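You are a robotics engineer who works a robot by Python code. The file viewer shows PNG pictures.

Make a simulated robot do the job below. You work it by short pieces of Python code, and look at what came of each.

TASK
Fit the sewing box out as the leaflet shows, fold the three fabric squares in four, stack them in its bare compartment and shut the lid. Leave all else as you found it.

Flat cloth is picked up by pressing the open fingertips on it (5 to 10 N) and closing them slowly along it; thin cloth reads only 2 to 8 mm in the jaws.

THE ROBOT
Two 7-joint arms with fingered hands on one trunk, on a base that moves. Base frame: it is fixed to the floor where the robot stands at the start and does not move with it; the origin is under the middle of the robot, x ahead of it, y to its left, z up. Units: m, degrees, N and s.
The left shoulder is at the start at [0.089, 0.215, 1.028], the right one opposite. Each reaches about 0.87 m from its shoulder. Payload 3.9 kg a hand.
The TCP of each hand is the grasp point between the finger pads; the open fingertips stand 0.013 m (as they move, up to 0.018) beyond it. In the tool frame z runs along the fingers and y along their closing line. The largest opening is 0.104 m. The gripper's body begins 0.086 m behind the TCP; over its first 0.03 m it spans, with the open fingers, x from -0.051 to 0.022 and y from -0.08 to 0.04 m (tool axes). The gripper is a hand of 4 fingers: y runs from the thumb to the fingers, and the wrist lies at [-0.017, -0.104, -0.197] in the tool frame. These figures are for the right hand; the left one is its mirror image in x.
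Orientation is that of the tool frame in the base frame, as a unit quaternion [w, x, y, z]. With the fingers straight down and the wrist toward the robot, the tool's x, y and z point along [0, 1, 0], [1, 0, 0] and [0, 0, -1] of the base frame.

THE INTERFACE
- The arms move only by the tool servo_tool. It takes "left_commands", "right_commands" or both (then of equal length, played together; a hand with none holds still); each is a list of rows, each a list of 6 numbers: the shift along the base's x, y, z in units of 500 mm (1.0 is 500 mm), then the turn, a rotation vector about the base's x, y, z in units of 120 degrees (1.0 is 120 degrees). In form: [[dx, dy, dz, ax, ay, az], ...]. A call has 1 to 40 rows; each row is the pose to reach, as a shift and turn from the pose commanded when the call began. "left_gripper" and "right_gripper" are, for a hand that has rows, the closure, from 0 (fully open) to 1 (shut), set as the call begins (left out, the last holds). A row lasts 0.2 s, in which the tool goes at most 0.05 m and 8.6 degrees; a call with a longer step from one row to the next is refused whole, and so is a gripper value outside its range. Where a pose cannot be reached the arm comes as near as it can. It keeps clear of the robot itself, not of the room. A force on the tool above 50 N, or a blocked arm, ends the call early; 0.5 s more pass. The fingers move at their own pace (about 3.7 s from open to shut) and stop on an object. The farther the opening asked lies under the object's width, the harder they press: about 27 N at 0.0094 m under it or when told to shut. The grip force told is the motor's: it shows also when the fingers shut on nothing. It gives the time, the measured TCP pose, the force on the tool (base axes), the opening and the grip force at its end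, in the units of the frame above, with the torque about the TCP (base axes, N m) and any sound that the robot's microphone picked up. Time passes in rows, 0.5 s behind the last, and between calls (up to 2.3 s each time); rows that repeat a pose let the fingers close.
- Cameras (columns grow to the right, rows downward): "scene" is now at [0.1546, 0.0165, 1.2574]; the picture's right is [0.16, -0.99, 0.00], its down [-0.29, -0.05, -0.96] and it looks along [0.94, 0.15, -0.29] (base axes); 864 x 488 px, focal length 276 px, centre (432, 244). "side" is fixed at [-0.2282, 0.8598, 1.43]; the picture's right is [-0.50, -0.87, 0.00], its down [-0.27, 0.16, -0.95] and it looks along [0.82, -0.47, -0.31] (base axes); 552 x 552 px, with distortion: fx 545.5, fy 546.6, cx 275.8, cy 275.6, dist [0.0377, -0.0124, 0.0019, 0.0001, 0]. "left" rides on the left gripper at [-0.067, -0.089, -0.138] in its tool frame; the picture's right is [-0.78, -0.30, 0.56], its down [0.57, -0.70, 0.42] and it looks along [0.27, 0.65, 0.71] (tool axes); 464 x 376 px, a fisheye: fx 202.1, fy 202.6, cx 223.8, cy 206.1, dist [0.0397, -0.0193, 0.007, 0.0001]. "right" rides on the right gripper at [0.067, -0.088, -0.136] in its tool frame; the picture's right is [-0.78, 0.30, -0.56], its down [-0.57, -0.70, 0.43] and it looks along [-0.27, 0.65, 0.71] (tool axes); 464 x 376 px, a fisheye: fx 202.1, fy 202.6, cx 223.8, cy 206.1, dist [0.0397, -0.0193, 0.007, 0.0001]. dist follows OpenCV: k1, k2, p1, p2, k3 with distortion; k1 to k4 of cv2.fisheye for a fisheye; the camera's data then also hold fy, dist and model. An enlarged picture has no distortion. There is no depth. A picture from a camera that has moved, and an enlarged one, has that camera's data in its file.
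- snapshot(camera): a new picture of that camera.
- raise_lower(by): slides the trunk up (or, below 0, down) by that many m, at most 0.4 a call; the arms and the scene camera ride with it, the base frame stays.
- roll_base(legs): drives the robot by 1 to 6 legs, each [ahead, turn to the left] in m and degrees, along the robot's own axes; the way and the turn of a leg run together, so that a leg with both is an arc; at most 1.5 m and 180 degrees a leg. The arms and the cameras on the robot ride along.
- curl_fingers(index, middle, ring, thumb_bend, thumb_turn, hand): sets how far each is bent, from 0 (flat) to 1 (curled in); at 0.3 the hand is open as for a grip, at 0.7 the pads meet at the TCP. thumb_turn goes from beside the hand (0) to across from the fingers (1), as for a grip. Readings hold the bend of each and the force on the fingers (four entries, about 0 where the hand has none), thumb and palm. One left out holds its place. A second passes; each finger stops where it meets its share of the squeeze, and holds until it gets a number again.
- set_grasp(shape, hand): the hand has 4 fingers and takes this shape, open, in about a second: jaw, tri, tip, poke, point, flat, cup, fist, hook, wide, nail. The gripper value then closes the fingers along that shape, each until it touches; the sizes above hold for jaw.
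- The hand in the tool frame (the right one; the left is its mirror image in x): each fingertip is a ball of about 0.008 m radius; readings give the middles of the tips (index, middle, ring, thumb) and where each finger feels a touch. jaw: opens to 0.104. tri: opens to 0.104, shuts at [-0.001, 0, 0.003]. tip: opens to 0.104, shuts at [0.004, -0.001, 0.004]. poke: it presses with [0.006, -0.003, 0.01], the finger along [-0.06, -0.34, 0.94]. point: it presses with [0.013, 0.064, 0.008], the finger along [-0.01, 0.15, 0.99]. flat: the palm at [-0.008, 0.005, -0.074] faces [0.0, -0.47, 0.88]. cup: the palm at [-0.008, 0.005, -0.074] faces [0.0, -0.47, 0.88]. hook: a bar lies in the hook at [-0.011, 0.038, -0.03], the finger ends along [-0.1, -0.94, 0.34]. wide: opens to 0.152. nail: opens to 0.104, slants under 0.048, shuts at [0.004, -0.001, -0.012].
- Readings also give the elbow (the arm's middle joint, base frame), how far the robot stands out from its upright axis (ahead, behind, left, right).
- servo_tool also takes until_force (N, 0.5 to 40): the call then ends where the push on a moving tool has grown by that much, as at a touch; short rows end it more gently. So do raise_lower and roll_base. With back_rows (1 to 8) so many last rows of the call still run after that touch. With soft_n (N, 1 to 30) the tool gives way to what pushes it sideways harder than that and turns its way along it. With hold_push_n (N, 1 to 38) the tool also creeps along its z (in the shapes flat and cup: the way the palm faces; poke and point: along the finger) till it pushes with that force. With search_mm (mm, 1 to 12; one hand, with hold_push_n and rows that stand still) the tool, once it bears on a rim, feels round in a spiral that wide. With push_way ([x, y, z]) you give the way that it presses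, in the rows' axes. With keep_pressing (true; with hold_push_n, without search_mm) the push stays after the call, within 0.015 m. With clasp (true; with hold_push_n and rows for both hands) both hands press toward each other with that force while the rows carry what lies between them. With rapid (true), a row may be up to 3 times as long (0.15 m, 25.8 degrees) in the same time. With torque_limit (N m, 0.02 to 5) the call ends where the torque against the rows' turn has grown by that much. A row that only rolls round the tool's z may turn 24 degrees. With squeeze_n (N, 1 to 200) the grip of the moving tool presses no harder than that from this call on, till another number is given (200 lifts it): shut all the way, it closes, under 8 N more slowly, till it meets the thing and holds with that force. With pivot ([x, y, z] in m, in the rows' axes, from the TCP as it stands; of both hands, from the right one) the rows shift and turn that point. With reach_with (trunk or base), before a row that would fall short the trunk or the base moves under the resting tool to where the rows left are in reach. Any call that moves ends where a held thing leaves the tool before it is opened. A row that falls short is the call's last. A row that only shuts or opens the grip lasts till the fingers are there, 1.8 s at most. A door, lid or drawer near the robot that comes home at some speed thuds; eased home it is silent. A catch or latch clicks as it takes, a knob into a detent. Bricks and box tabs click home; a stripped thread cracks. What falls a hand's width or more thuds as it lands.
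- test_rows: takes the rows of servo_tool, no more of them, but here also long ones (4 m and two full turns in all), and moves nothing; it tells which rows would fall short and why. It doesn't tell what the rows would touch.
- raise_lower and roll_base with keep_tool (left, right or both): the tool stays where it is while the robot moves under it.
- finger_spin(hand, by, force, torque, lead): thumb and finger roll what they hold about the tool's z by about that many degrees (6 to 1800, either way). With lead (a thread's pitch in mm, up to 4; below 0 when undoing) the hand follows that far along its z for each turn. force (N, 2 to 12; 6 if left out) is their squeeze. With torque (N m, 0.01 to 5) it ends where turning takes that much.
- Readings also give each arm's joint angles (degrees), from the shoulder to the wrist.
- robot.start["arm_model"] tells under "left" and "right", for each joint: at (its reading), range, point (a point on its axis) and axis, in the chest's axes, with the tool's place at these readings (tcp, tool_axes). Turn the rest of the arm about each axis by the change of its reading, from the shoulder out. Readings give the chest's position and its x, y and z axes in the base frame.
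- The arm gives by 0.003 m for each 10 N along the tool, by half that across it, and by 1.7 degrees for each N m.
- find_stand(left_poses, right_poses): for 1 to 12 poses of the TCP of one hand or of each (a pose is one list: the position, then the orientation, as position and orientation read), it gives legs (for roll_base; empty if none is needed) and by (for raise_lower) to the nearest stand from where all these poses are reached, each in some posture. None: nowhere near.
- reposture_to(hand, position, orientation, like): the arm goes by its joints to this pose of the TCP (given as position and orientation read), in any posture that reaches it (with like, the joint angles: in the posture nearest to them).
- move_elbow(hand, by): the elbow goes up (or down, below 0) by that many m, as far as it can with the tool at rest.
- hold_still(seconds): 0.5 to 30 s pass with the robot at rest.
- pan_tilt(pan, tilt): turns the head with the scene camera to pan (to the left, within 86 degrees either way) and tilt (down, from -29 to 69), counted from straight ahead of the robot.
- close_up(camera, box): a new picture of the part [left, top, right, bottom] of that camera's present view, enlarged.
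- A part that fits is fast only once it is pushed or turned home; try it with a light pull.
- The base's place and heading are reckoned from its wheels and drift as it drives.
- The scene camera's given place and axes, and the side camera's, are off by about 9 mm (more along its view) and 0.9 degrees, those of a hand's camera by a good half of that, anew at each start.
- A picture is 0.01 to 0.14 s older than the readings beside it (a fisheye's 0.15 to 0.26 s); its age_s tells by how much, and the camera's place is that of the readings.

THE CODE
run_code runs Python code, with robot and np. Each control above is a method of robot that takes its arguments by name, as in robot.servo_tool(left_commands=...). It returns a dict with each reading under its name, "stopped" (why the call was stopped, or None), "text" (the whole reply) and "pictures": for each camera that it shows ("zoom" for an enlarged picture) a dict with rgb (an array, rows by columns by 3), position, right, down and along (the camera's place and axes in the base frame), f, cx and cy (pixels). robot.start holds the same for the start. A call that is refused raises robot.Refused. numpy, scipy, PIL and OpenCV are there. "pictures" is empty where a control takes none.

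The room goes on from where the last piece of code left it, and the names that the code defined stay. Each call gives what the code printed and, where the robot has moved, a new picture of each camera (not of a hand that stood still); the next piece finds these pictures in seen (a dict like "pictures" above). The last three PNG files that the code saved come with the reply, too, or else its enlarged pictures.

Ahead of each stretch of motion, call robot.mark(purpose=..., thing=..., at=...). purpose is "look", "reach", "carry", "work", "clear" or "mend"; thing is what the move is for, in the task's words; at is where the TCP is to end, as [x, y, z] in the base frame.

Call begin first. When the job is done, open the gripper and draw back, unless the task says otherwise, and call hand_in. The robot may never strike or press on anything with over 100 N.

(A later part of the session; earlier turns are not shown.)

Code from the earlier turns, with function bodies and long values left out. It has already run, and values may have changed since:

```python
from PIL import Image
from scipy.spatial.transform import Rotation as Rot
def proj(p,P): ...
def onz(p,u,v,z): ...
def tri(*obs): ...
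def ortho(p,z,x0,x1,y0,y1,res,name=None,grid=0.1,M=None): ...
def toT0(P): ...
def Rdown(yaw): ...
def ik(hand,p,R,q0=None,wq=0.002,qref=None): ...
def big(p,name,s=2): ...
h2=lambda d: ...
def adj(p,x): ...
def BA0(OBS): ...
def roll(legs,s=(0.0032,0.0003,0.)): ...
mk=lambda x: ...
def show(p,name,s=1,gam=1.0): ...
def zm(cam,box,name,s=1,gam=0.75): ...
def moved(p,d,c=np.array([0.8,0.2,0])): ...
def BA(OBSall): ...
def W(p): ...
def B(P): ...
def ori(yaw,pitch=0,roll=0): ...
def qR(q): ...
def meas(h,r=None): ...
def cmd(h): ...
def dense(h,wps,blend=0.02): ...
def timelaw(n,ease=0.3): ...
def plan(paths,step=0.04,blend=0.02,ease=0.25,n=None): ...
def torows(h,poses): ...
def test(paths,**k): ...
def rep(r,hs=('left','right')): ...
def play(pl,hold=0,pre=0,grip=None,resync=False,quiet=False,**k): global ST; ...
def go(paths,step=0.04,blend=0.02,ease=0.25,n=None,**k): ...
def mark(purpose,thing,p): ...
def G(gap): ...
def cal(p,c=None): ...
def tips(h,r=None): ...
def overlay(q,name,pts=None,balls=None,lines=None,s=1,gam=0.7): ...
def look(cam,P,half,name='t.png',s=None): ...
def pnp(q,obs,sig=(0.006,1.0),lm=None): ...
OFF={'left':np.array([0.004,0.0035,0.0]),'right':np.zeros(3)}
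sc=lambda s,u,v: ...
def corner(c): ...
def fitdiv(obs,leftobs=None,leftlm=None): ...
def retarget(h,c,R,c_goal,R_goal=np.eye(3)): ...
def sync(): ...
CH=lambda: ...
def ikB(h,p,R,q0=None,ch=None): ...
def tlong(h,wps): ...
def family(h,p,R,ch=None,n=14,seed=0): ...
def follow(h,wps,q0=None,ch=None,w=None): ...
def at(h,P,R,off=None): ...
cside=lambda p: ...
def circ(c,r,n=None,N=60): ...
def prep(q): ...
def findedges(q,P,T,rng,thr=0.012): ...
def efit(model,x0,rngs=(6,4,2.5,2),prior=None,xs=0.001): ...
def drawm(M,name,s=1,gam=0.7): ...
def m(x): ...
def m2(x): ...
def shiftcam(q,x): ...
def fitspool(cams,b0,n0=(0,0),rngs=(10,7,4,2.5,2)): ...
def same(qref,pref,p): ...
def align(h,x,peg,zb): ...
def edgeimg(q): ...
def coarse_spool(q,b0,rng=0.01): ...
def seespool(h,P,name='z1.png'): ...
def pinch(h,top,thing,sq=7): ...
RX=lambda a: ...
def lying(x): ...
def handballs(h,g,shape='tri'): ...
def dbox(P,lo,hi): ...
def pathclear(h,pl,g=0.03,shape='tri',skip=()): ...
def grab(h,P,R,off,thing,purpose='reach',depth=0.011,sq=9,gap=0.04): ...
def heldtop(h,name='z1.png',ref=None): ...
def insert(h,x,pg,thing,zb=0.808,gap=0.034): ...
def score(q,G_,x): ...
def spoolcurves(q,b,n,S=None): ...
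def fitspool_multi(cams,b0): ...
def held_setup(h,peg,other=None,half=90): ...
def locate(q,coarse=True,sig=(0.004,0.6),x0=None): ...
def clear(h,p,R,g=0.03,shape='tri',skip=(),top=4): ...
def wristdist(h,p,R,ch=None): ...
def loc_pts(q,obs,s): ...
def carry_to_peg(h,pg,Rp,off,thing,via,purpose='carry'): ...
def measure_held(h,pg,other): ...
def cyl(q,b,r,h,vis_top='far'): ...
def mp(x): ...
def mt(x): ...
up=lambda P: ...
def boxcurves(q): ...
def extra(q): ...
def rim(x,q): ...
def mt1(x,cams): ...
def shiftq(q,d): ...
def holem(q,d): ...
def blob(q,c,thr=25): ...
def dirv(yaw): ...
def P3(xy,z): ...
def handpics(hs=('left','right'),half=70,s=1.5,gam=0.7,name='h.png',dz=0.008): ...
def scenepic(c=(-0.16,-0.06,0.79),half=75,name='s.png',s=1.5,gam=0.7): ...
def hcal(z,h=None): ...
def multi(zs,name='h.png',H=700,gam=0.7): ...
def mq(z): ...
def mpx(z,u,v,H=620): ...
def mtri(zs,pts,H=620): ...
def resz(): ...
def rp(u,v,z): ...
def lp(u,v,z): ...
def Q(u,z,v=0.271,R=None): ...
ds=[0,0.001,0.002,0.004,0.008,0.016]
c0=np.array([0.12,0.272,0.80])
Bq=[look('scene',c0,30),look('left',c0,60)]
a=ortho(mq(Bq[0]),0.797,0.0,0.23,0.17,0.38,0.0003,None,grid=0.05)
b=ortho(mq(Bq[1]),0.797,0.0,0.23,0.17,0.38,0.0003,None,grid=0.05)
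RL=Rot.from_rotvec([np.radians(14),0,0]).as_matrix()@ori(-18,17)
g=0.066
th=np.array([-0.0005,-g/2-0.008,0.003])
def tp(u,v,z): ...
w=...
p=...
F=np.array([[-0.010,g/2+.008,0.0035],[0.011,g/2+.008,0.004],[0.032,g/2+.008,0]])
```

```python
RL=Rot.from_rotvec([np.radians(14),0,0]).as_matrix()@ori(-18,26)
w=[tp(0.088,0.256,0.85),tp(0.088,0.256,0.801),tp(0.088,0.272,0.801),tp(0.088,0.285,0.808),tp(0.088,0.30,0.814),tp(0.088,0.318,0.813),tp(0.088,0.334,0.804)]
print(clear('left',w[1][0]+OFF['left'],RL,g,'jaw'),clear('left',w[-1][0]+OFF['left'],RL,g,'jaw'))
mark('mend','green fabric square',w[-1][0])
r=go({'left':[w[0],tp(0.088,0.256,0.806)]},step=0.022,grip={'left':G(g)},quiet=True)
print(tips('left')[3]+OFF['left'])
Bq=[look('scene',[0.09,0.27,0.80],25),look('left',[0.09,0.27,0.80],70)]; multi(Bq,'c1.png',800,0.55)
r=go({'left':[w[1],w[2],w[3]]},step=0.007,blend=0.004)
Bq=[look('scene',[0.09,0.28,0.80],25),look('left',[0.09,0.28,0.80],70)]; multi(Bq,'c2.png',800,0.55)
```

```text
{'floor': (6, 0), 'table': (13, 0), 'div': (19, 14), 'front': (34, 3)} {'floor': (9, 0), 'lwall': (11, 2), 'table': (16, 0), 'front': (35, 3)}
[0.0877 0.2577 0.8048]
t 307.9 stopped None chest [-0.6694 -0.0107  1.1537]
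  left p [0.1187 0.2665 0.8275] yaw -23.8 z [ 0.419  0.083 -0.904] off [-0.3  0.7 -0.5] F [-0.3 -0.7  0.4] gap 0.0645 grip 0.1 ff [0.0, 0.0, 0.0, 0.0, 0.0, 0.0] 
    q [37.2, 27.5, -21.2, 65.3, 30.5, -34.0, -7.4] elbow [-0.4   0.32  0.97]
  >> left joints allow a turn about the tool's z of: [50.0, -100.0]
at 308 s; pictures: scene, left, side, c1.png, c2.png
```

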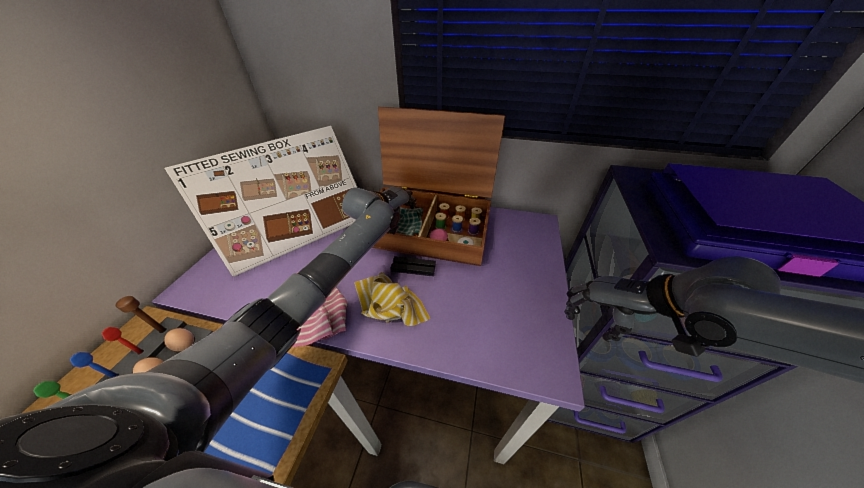

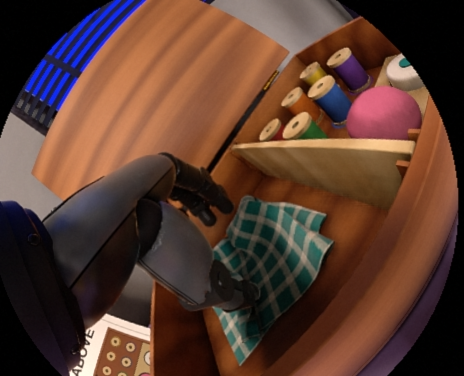

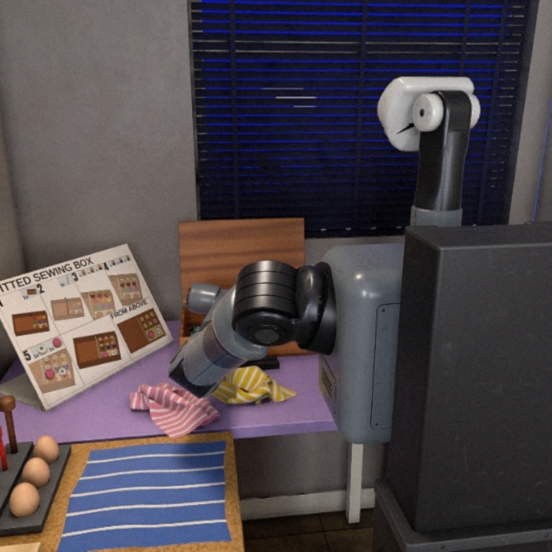

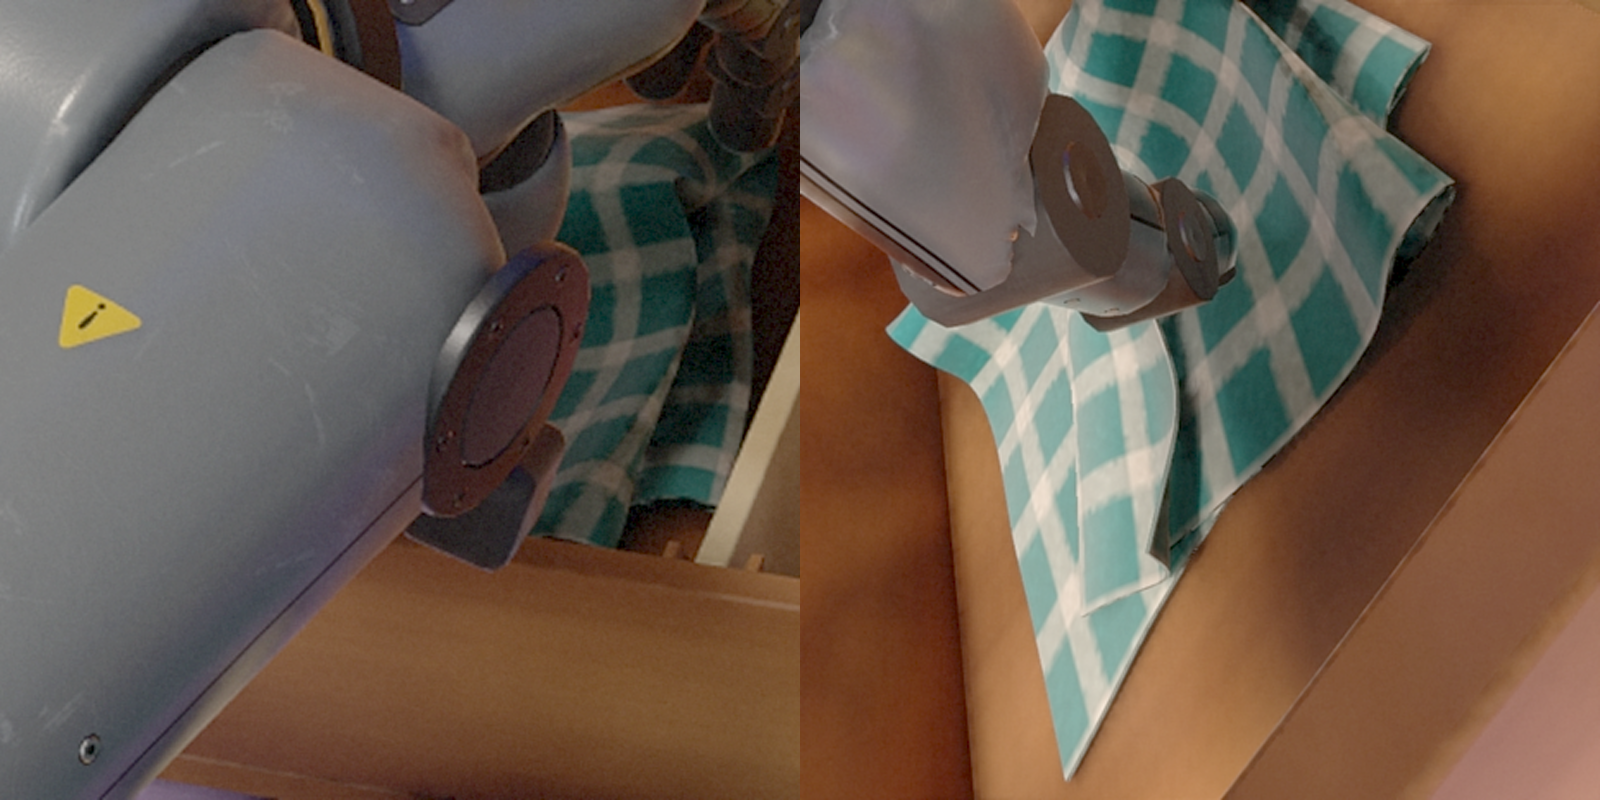

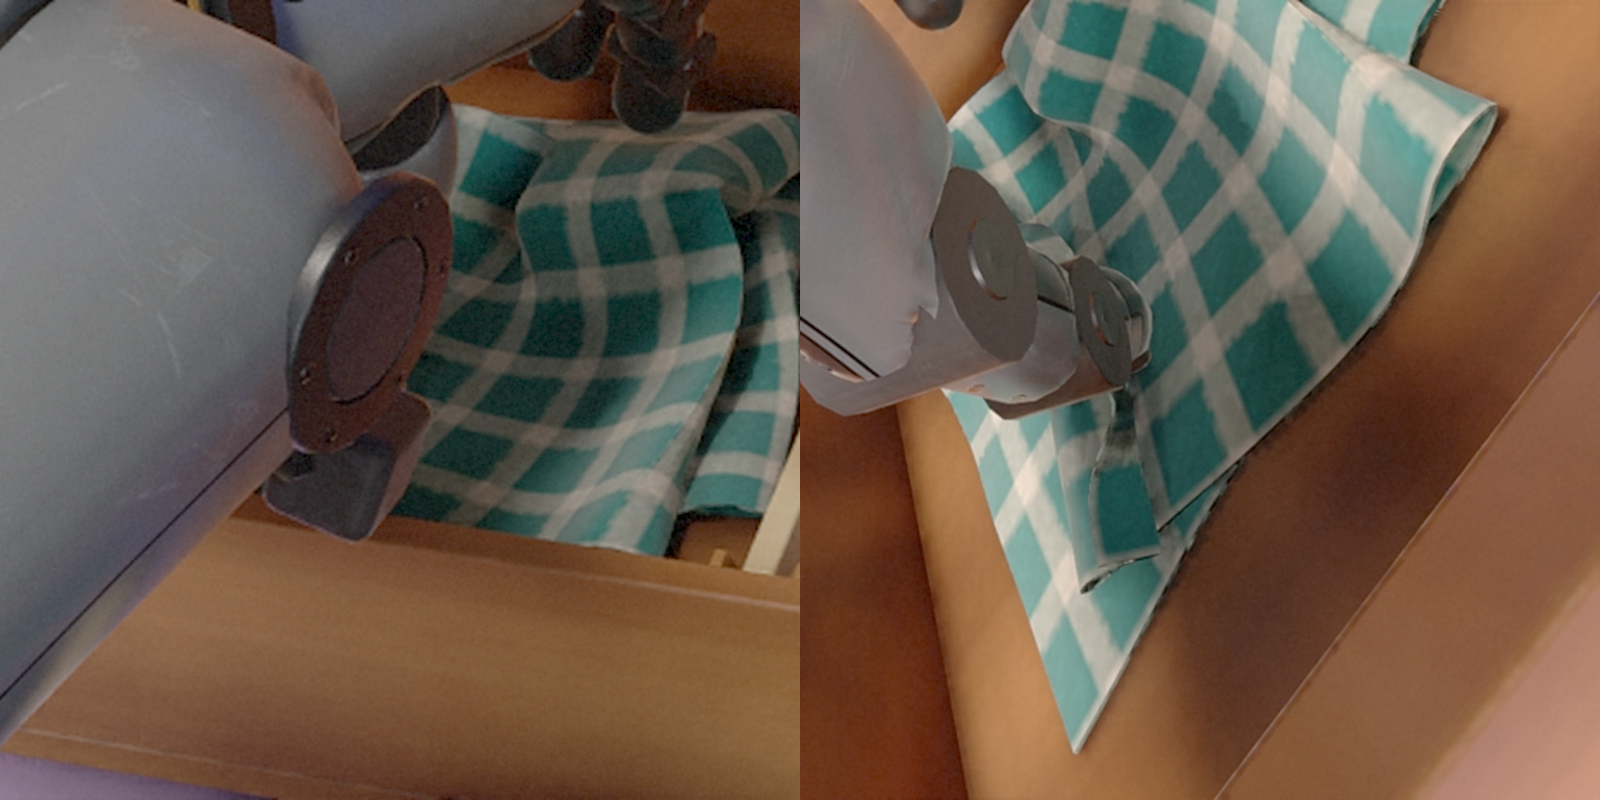

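```python
r=go({'left':[tp(0.088,0.292,0.804),tp(0.088,0.312,0.802)]},step=0.007,blend=0.004)
Bq=[look('scene',[0.09,0.30,0.80],25),look('left',[0.09,0.30,0.80],70)]; multi(Bq,'c2.png',800,0.55)
```

```text
t 309.5 stopped None chest [-0.6693 -0.0109  1.1537]
  left p [0.1192 0.2932 0.8215] yaw -23.8 z [ 0.419  0.083 -0.904] off [ 0.3  0.4 -0.5] F [-0.4 -0.7  0.2] gap 0.0645 grip 0.0 ff [0.0, 0.1, 0.0, 0.0, 0.0, 0.0] 
    q [37.5, 30.0, -21.3, 63.3, 36.2, -32.3, -11.5] elbow [-0.4   0.33  0.97]
  >> left joints allow a turn about the tool's z of: [40.0, -110.0]
at 310 s; pictures: scene, left, side, c2.png
```

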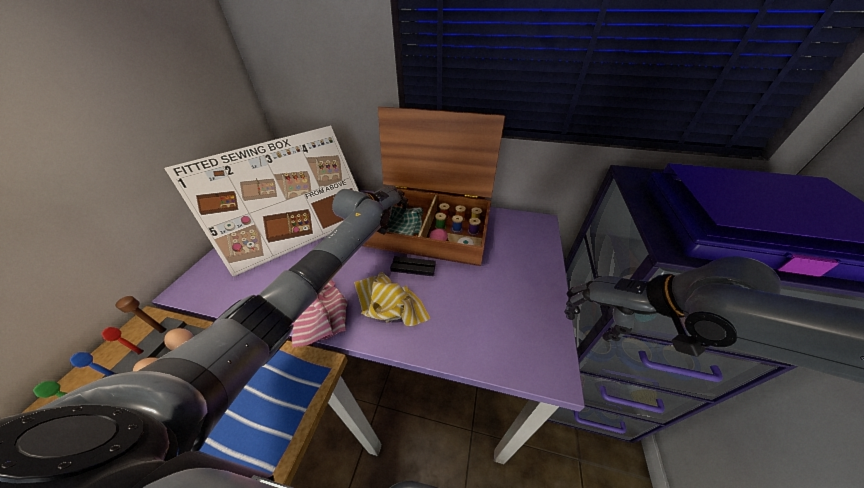

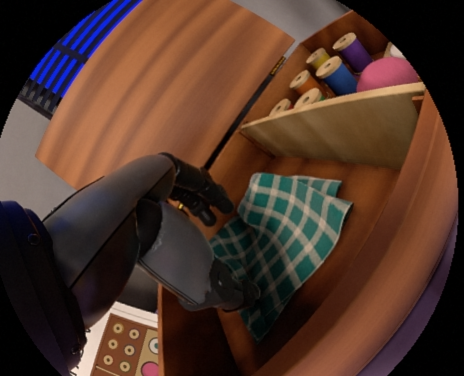

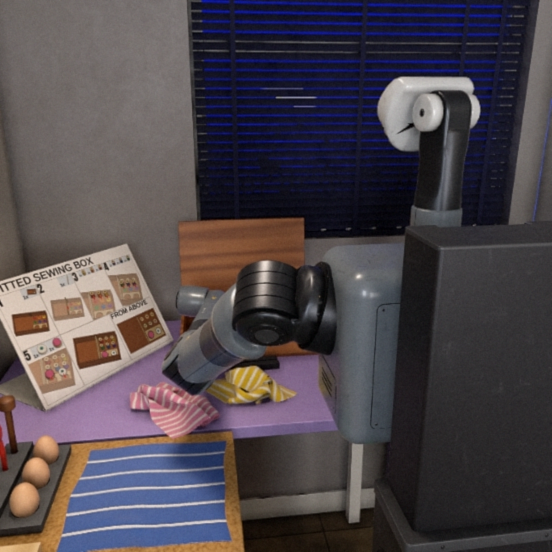

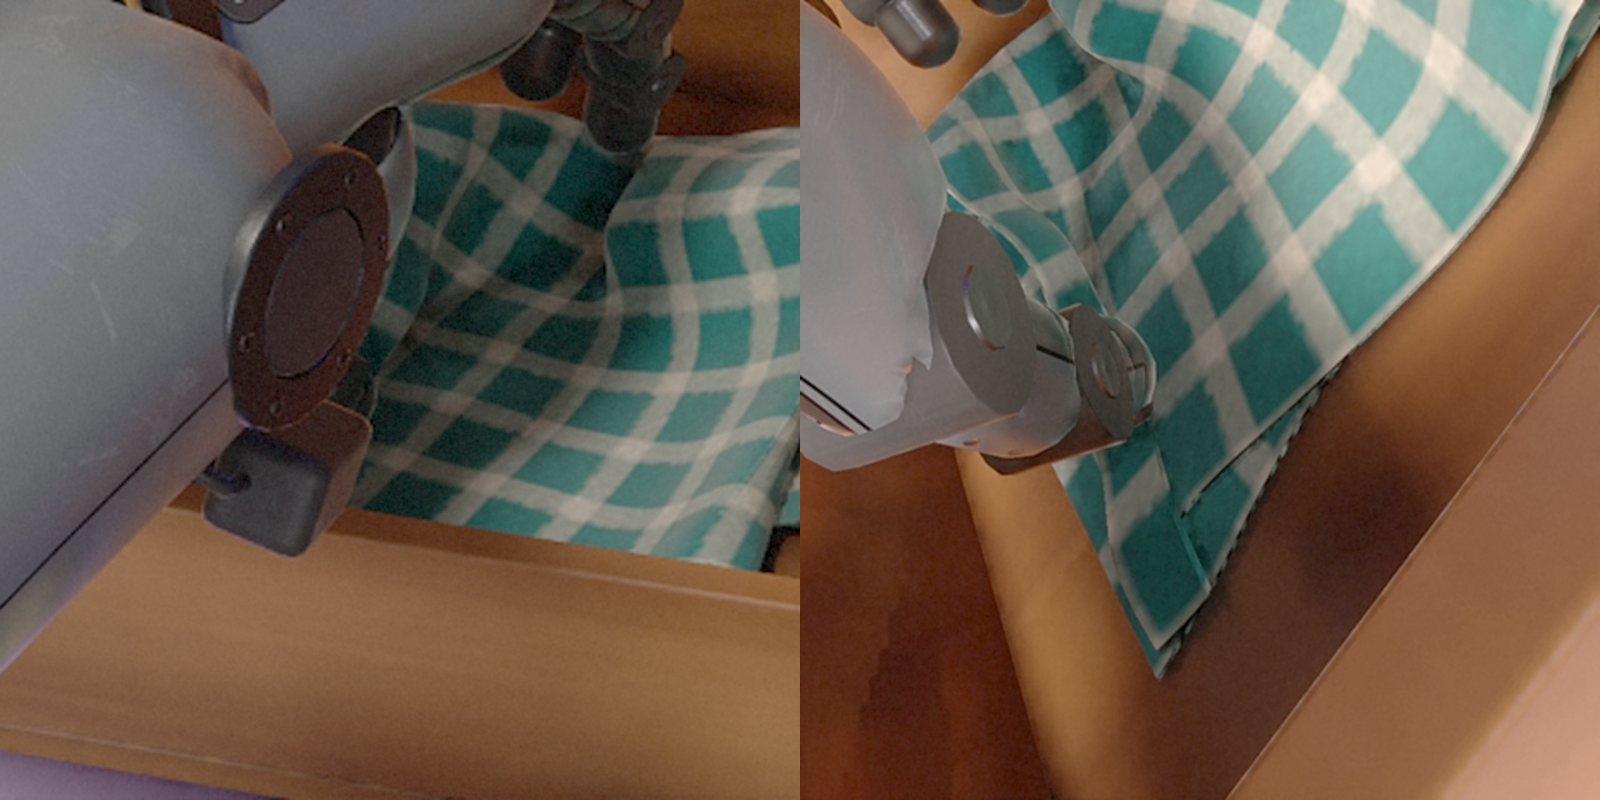

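```python
r=go({'left':[tp(0.088,0.328,0.803),tp(0.088,0.332,0.815),tp(0.088,0.33,0.84)]},step=0.008,blend=0.004,quiet=True)
mark('clear','green fabric square',[0.03,0.32,0.94])
r=go({'left':[tp(0.08,0.325,0.885),(np.array([0.03,0.32,0.94]),ori(-30,12))]},step=0.03)
Bq=[look('scene',c0,30),look('left',c0,60)]; multi(Bq,'c2.png',900,0.55)
```

```text
t 313.7 stopped None chest [-0.6694 -0.0107  1.1537]
  left p [0.0304 0.3207 0.9404] yaw -30.0 z [ 0.186 -0.099 -0.978] off [0.4 0.7 0.4] F [-0.2 -0.8 -0.2] gap 0.0645 grip 0.1 ff [0.0, 0.0, 0.0, 0.0, 0.0, 0.0] 
    q [34.8, 46.7, -10.6, 85.1, 65.3, -64.2, -16.7] elbow [-0.43  0.4   1.01]
  >> left joints allow a turn about the tool's z of: [60.0, -160.0]
at 314 s; pictures: scene, left, side, c2.png
```

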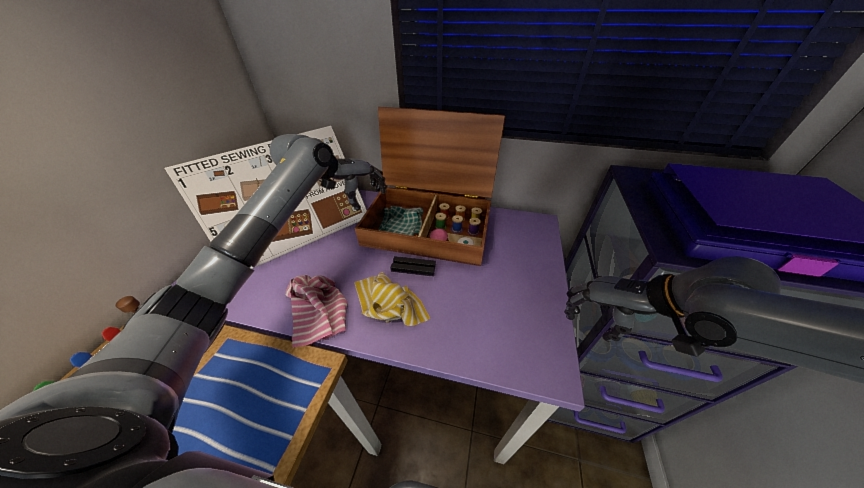

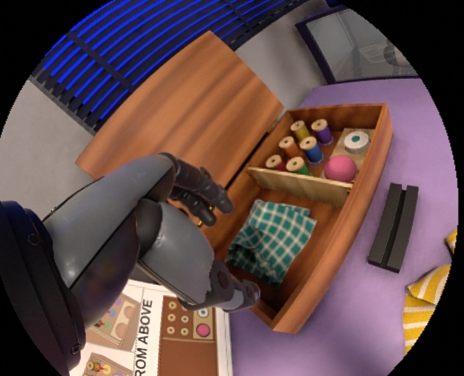

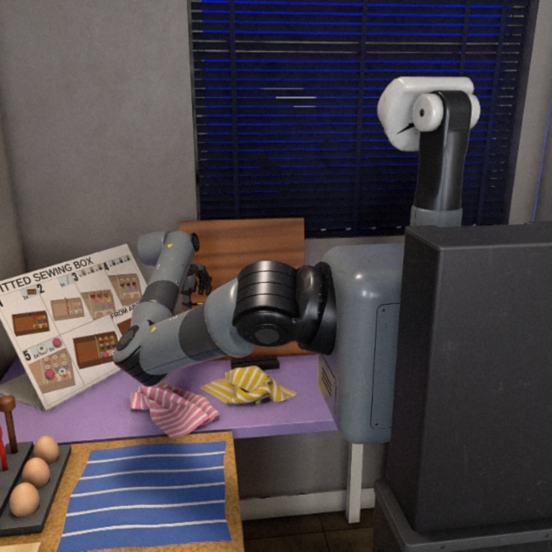

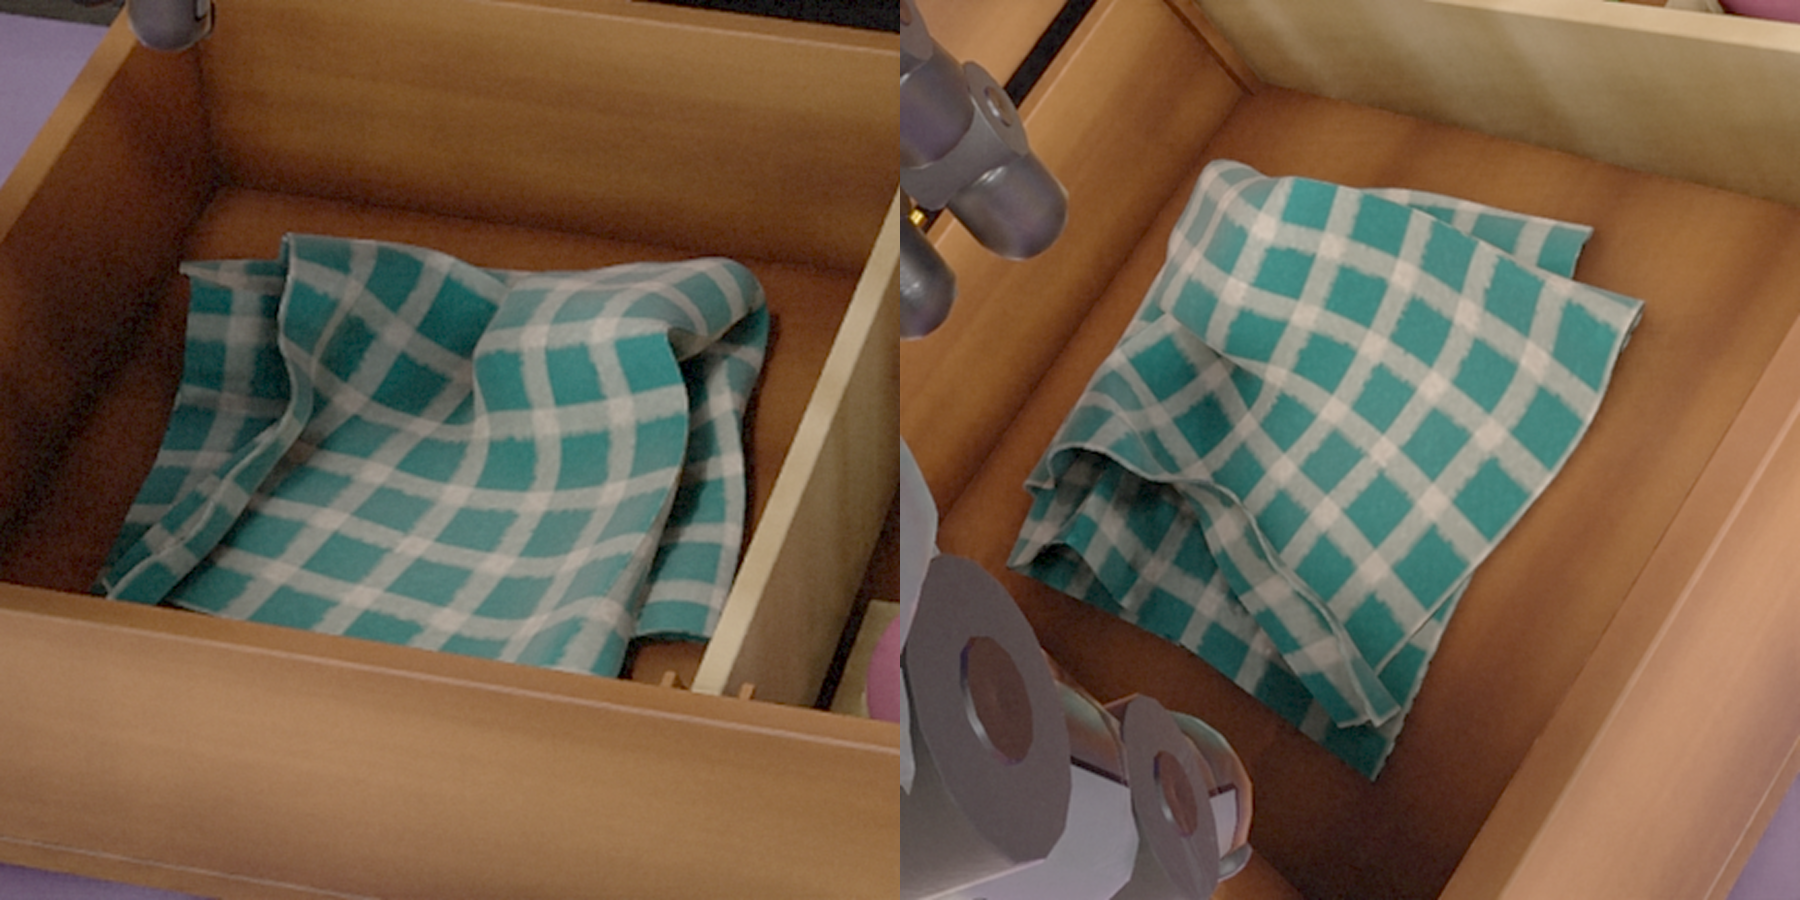

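```python
cy=np.array([-0.175,0.2,0.795])
YS=look('scene',cy,32); show(YS,'c1.png',1.9,0.7)
YR=look('right',cy,45); YL=look('left',cy,75)
uv=proj(cside(robot.snapshot(camera='side')['pictures']['side']),cy); YD=zm('side',[uv[0]-55,uv[1]-55,uv[0]+55,uv[1]+55],'t.png',1.7)
multi([YR,YL],'c2.png',928,0.65)
```

```text
at 314 s; pictures: c1.png, t.png, c2.png
```

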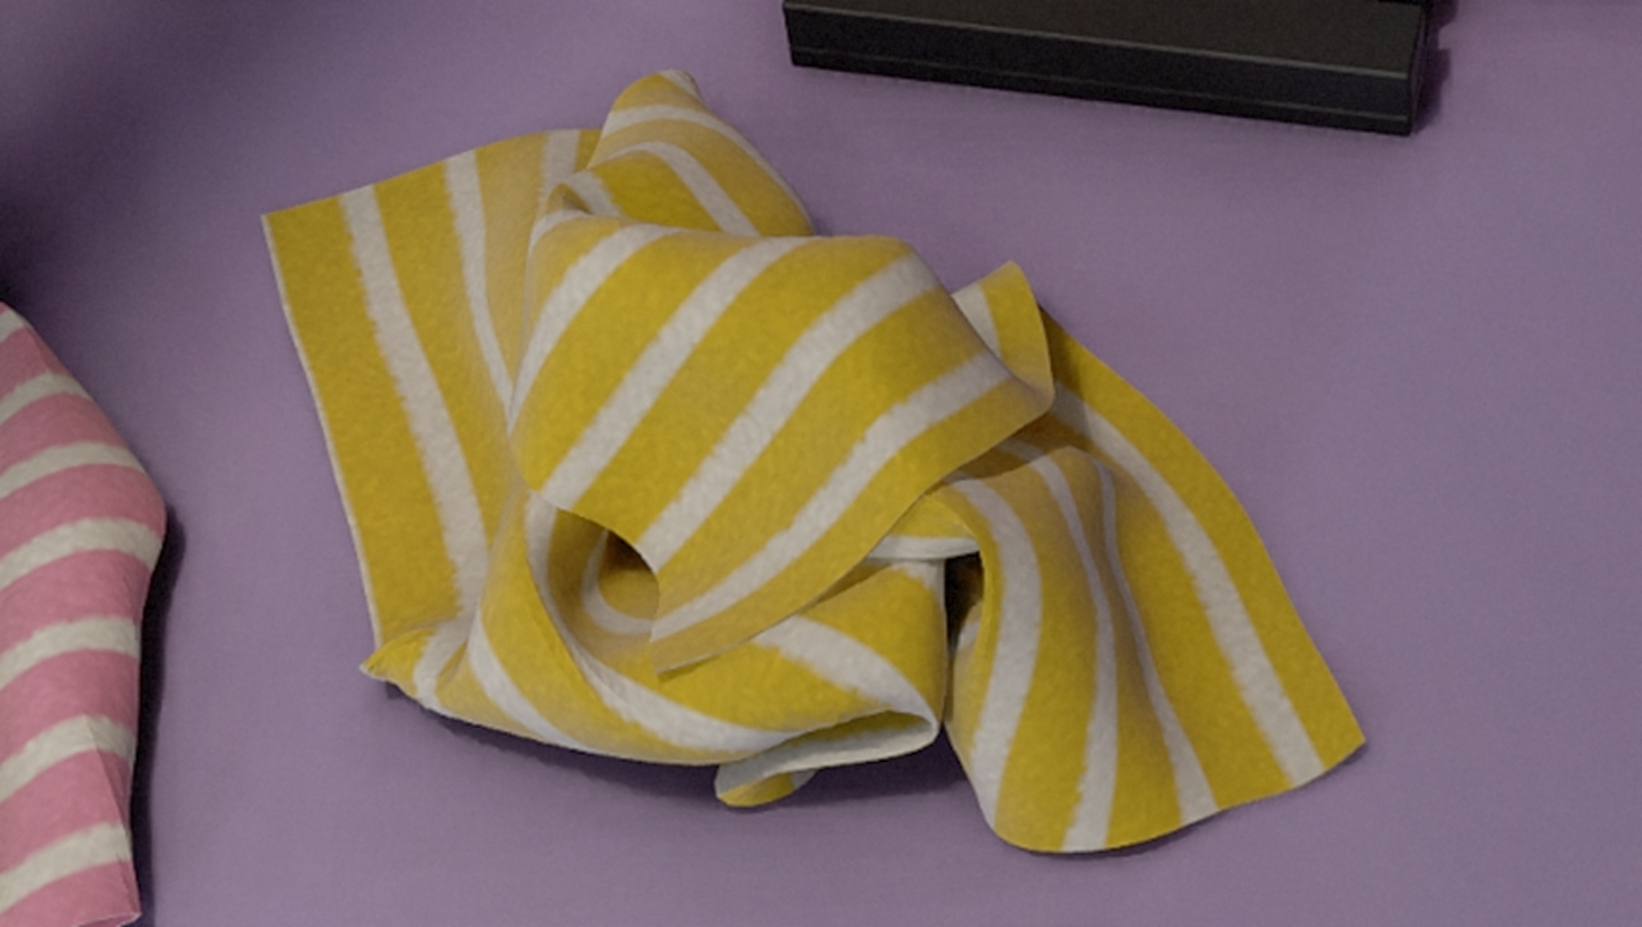

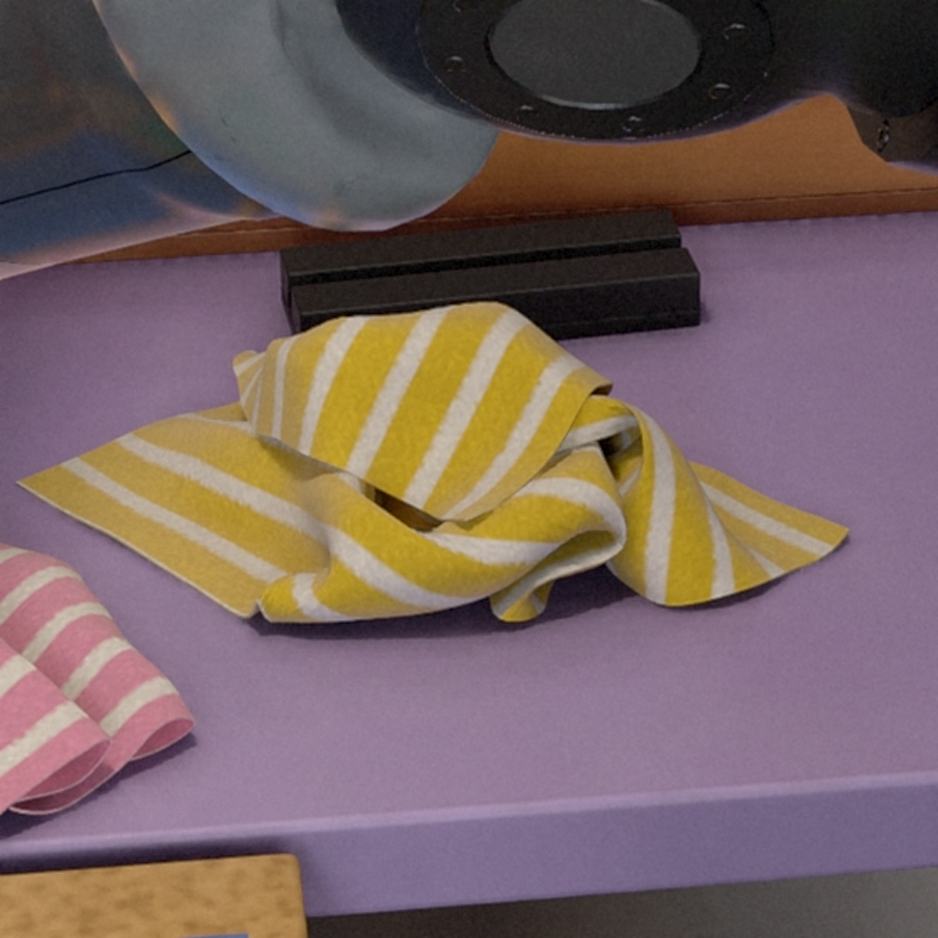

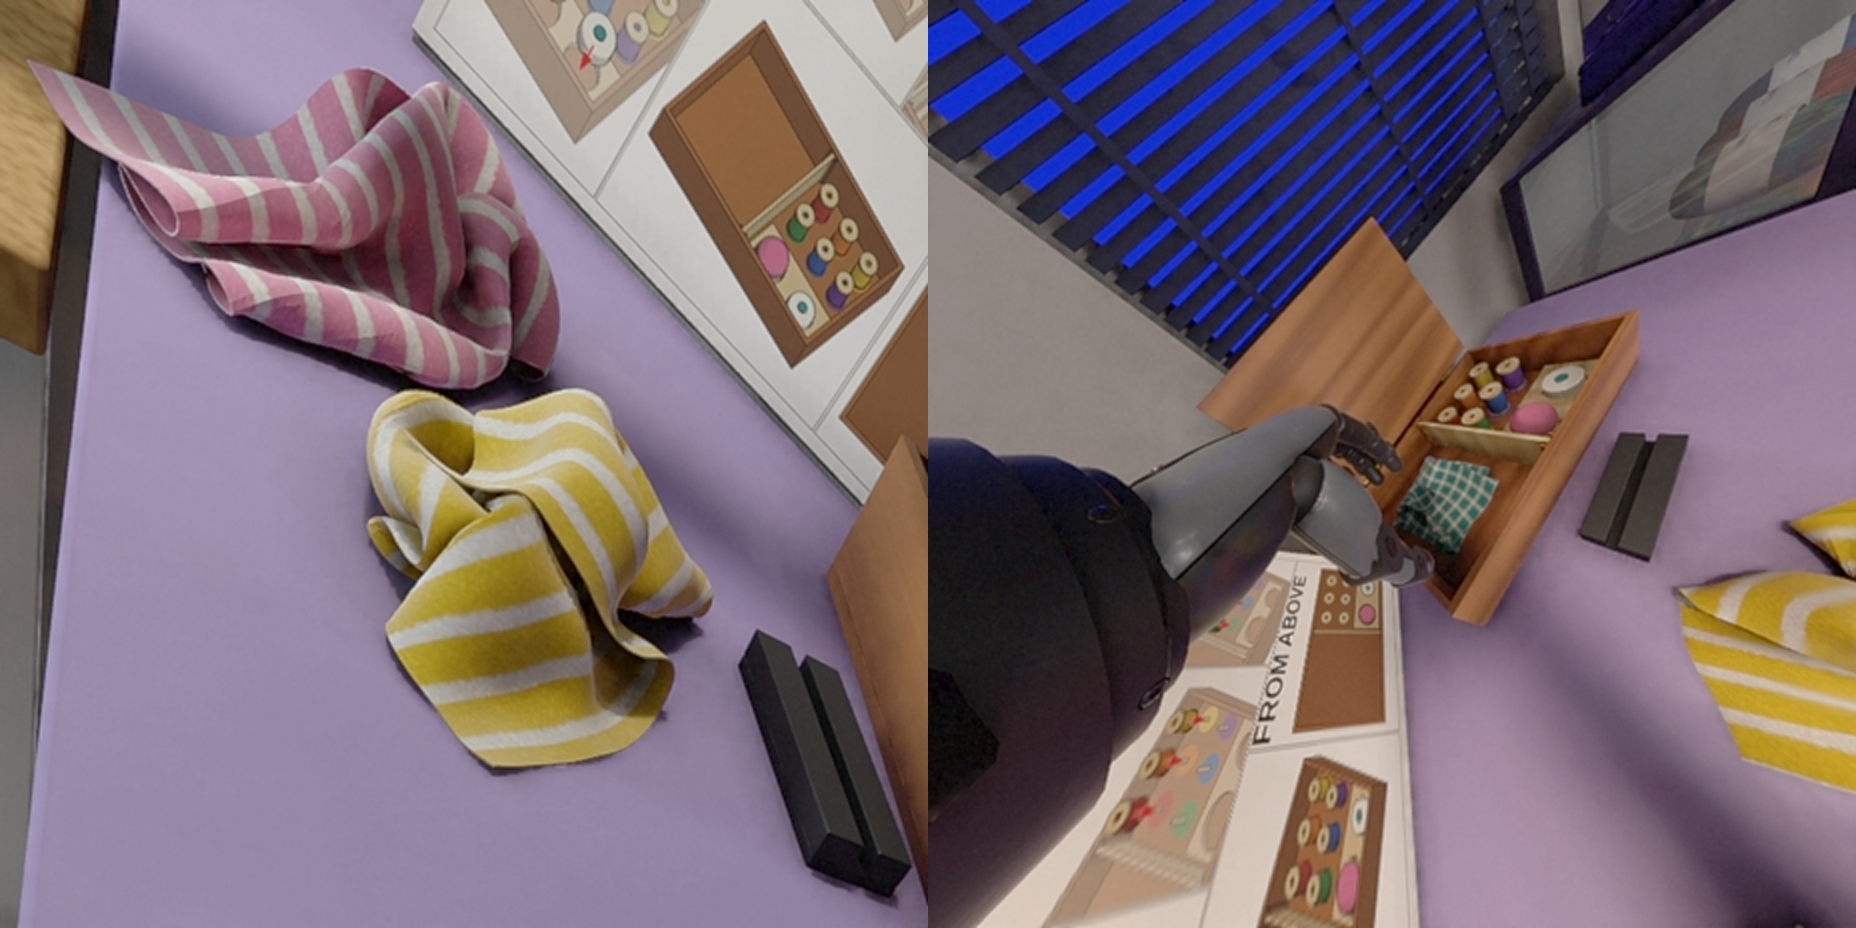

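```python
qs,qd,qr=cal(YS),cside(YD),hcal(YR)
pts={'A':((262,215),(18,483)),'B':((1365,742),(848,532)),'C':((660,678),(448,520)),'s2':((650,557),(415,505)),'s3':((555,503),(357,473)),'lip':((935,725),(625,535)),'D':((745,805),(517,620)),'fl':((362,667),(262,605)),'ridge':((915,262),(510,315)),'knee':((1050,400),(600,390))}
YP={}
for k,(a,b) in pts.items():
    P,e=tri((qs,*sc(1.9,*a)),(qd,*sc(1.7,*b))); YP[k]=P; print(k,P,(e*1000).round(1),'on table',onz(qs,*sc(1.9,*a),0.781))
YR2=look('right',[-0.2,0.215,0.81],18); overlay(hcal(YR2),'c1.png',pts=YP,s=2,gam=0.65)
overlay(qr,'c2.png',pts=YP,s=2,gam=0.65)
```

```text
A [-0.1372  0.3235  0.7803] [0.8 0.8] on table [-0.1371  0.3239  0.781 ]
B [-0.1981  0.099   0.7815] [0.3 0.3] on table [-0.1976  0.0994  0.781 ]
C [-0.2271  0.2086  0.8087] [2.2 2.2] on table [-0.2127  0.2165  0.781 ]
s2 [-0.2045  0.2178  0.8029] [0.7 0.7] on table [-0.1908  0.2268  0.781 ]
s3 [-0.2046  0.2329  0.8136] [0.4 0.4] on table [-0.1842  0.2469  0.781 ]
lip [-0.2215  0.1635  0.7992] [0.5 0.5] on table [-0.2107  0.1691  0.781 ]
D [-0.2331  0.1935  0.7829] [0.4 0.4] on table [-0.2318  0.1945  0.781 ]
fl [-0.228   0.2605  0.7904] [1.1 1.1] on table [-0.2221  0.2658  0.781 ]
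ridge [-0.1567  0.1861  0.8317] [0.5 0.5] on table [-0.1201  0.2029  0.781 ]
knee [-0.1639  0.162   0.8107] [0.6 0.6] on table [-0.1439  0.1699  0.781 ]
at 314 s; pictures: c1.png, c2.png
```

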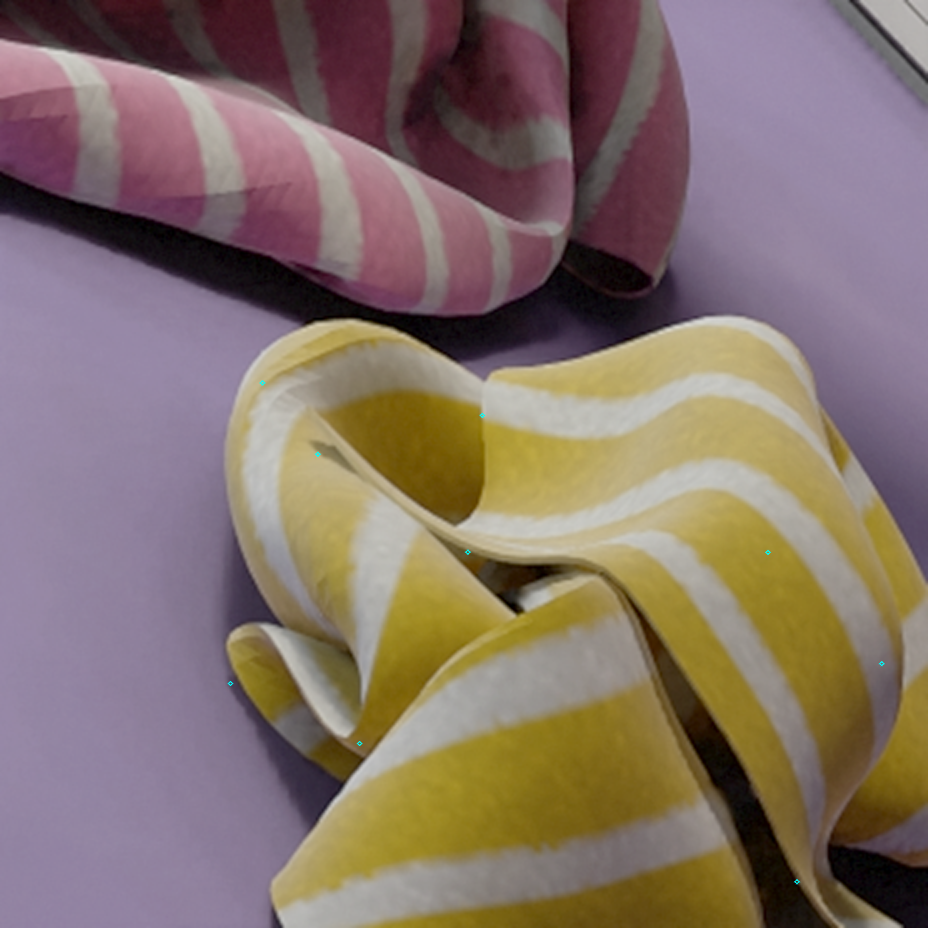

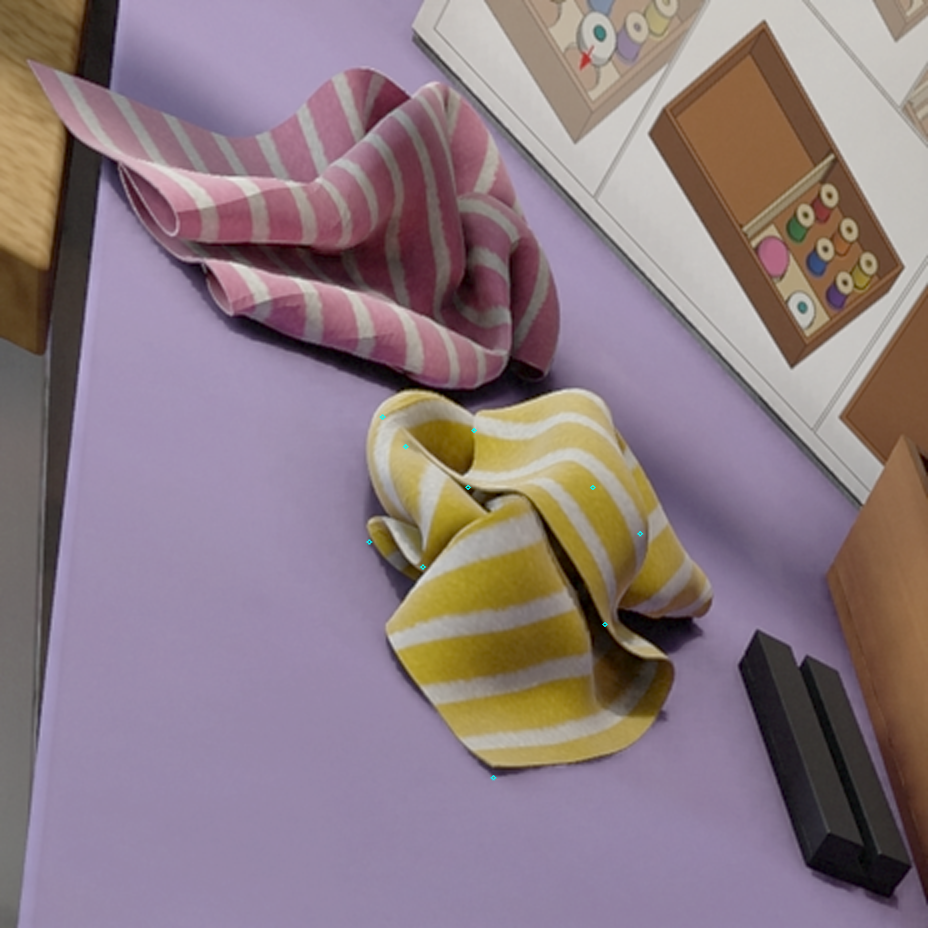

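```python
b=YP['B']; e1=onz(qs,*sc(1.9,1228,490),0.783); e2=onz(qs,*sc(1.9,1090,850),0.783)
a1,a2=[np.degrees(np.arctan2(*(e-b)[[1,0]])) for e in(e1,e2)]; print(e1,e2,a1,a2)
yaw=(a1+a2)/2; RR=ori(yaw)
tr=P3(b,0.80)+0.045*dirv(yaw)-OFF['right']*[1,1,0]
F=np.array([[0.01,.031,-0.0],[-0.0106,.031,0],[0,-.031,0]])
overlay(qs,'c1.png',pts={i:P3(tr+OFF['right']+RR@f,0.782) for i,f in enumerate(F)},s=1.5)
hang=[(tr+[0,-0.02,0.1],RR),(np.array([-0.15,-0.06,1.05]),ori(60,15)),(np.array([-0.14,-0.09,1.15]),ori(50,30))]
wp=[(tr+[0,-0.06,0.06],ori(75)),(tr+[0,0,0.025],RR),(tr,RR)]
print(tlong('right',wp+hang)); follow('right',wp+hang)
family('right',tr,RR,n=10)
```

```text
[-0.1564  0.1338  0.783 ] [-0.2279  0.1372  0.783 ] 39.81427688872334 127.92135673731684
every row is in reach
    [-0.19 -0.21  0.87] [  88.   95. -110.  133.   87.  -23.   -3.] 0.0 elbow [-0.48 -0.49  1.24]
    [-0.19 -0.16  0.87] [  87.   88. -109.  133.   77.  -23.    8.] 0.0 elbow [-0.45 -0.48  1.24]
    [-0.19 -0.05  0.87] [  86.   70. -104.  129.   66.  -26.   23.] 0.0 elbow [-0.38 -0.43  1.21]
    [-0.2   0.07  0.86] [  87.   49. -100.  117.   67.  -29.   26.] 0.0 elbow [-0.31 -0.35  1.19]
    [-0.2   0.15  0.81] [  86.   30. -100.  100.   78.  -26.   10.] 0.0 elbow [-0.29 -0.26  1.16]
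    [-0.19  0.11  0.91] [ 93.  44. -94. 113.  87. -32.   9.] 0.0 elbow [-0.3  -0.32  1.22]
    [-0.17  0.02  0.99] [ 94.  68. -91. 127.  86. -28.  14.] 0.0 elbow [-0.37 -0.41  1.25]
    [-0.15 -0.06  1.06] [ 96.  88. -87. 133.  95. -26.  11.] 0.0 elbow [-0.45 -0.47  1.27]
    [-0.14 -0.09  1.13] [ 97.  97. -84. 137.  89. -20.  22.] 0.0 elbow [-0.49 -0.49  1.27]
    [-0.14 -0.09  1.15] [ 97.  99. -84. 138.  87. -18.  25.] 0.0 elbow [-0.5  -0.49  1.27]
     [ 32.   4. -45.  94.  42. -76. -23.] elbow [-0.42 -0.21  0.92]
     [ 38.  11. -52.  95.  49. -70. -17.] elbow [-0.39 -0.24  0.94]
     [ 48.  20. -62.  97.  57. -60.  -9.] elbow [-0.35 -0.27  0.98]
     [ 50.  21. -64.  97.  59. -58.  -8.] elbow [-0.35 -0.27  0.99]
     [ 56.  24. -70.  97.  62. -53.  -4.] elbow [-0.33 -0.28  1.02]
     [ 56.  25. -70.  97.  63. -52.  -4.] elbow [-0.33 -0.28  1.02]
     [ 56.  25. -71.  97.  63. -52.  -4.] elbow [-0.33 -0.28  1.02]
     [ 62.  27. -77.  98.  66. -46.  -1.] elbow [-0.32 -0.28  1.05]
     [  91.   28. -106.   99.   80.  -20.   13.] elbow [-0.29 -0.25  1.18]
     [  91.   28. -106.   99.   80.  -20.   13.] elbow [-0.29 -0.25  1.18]
at 314 s; pictures: scene, side, c1.png
```

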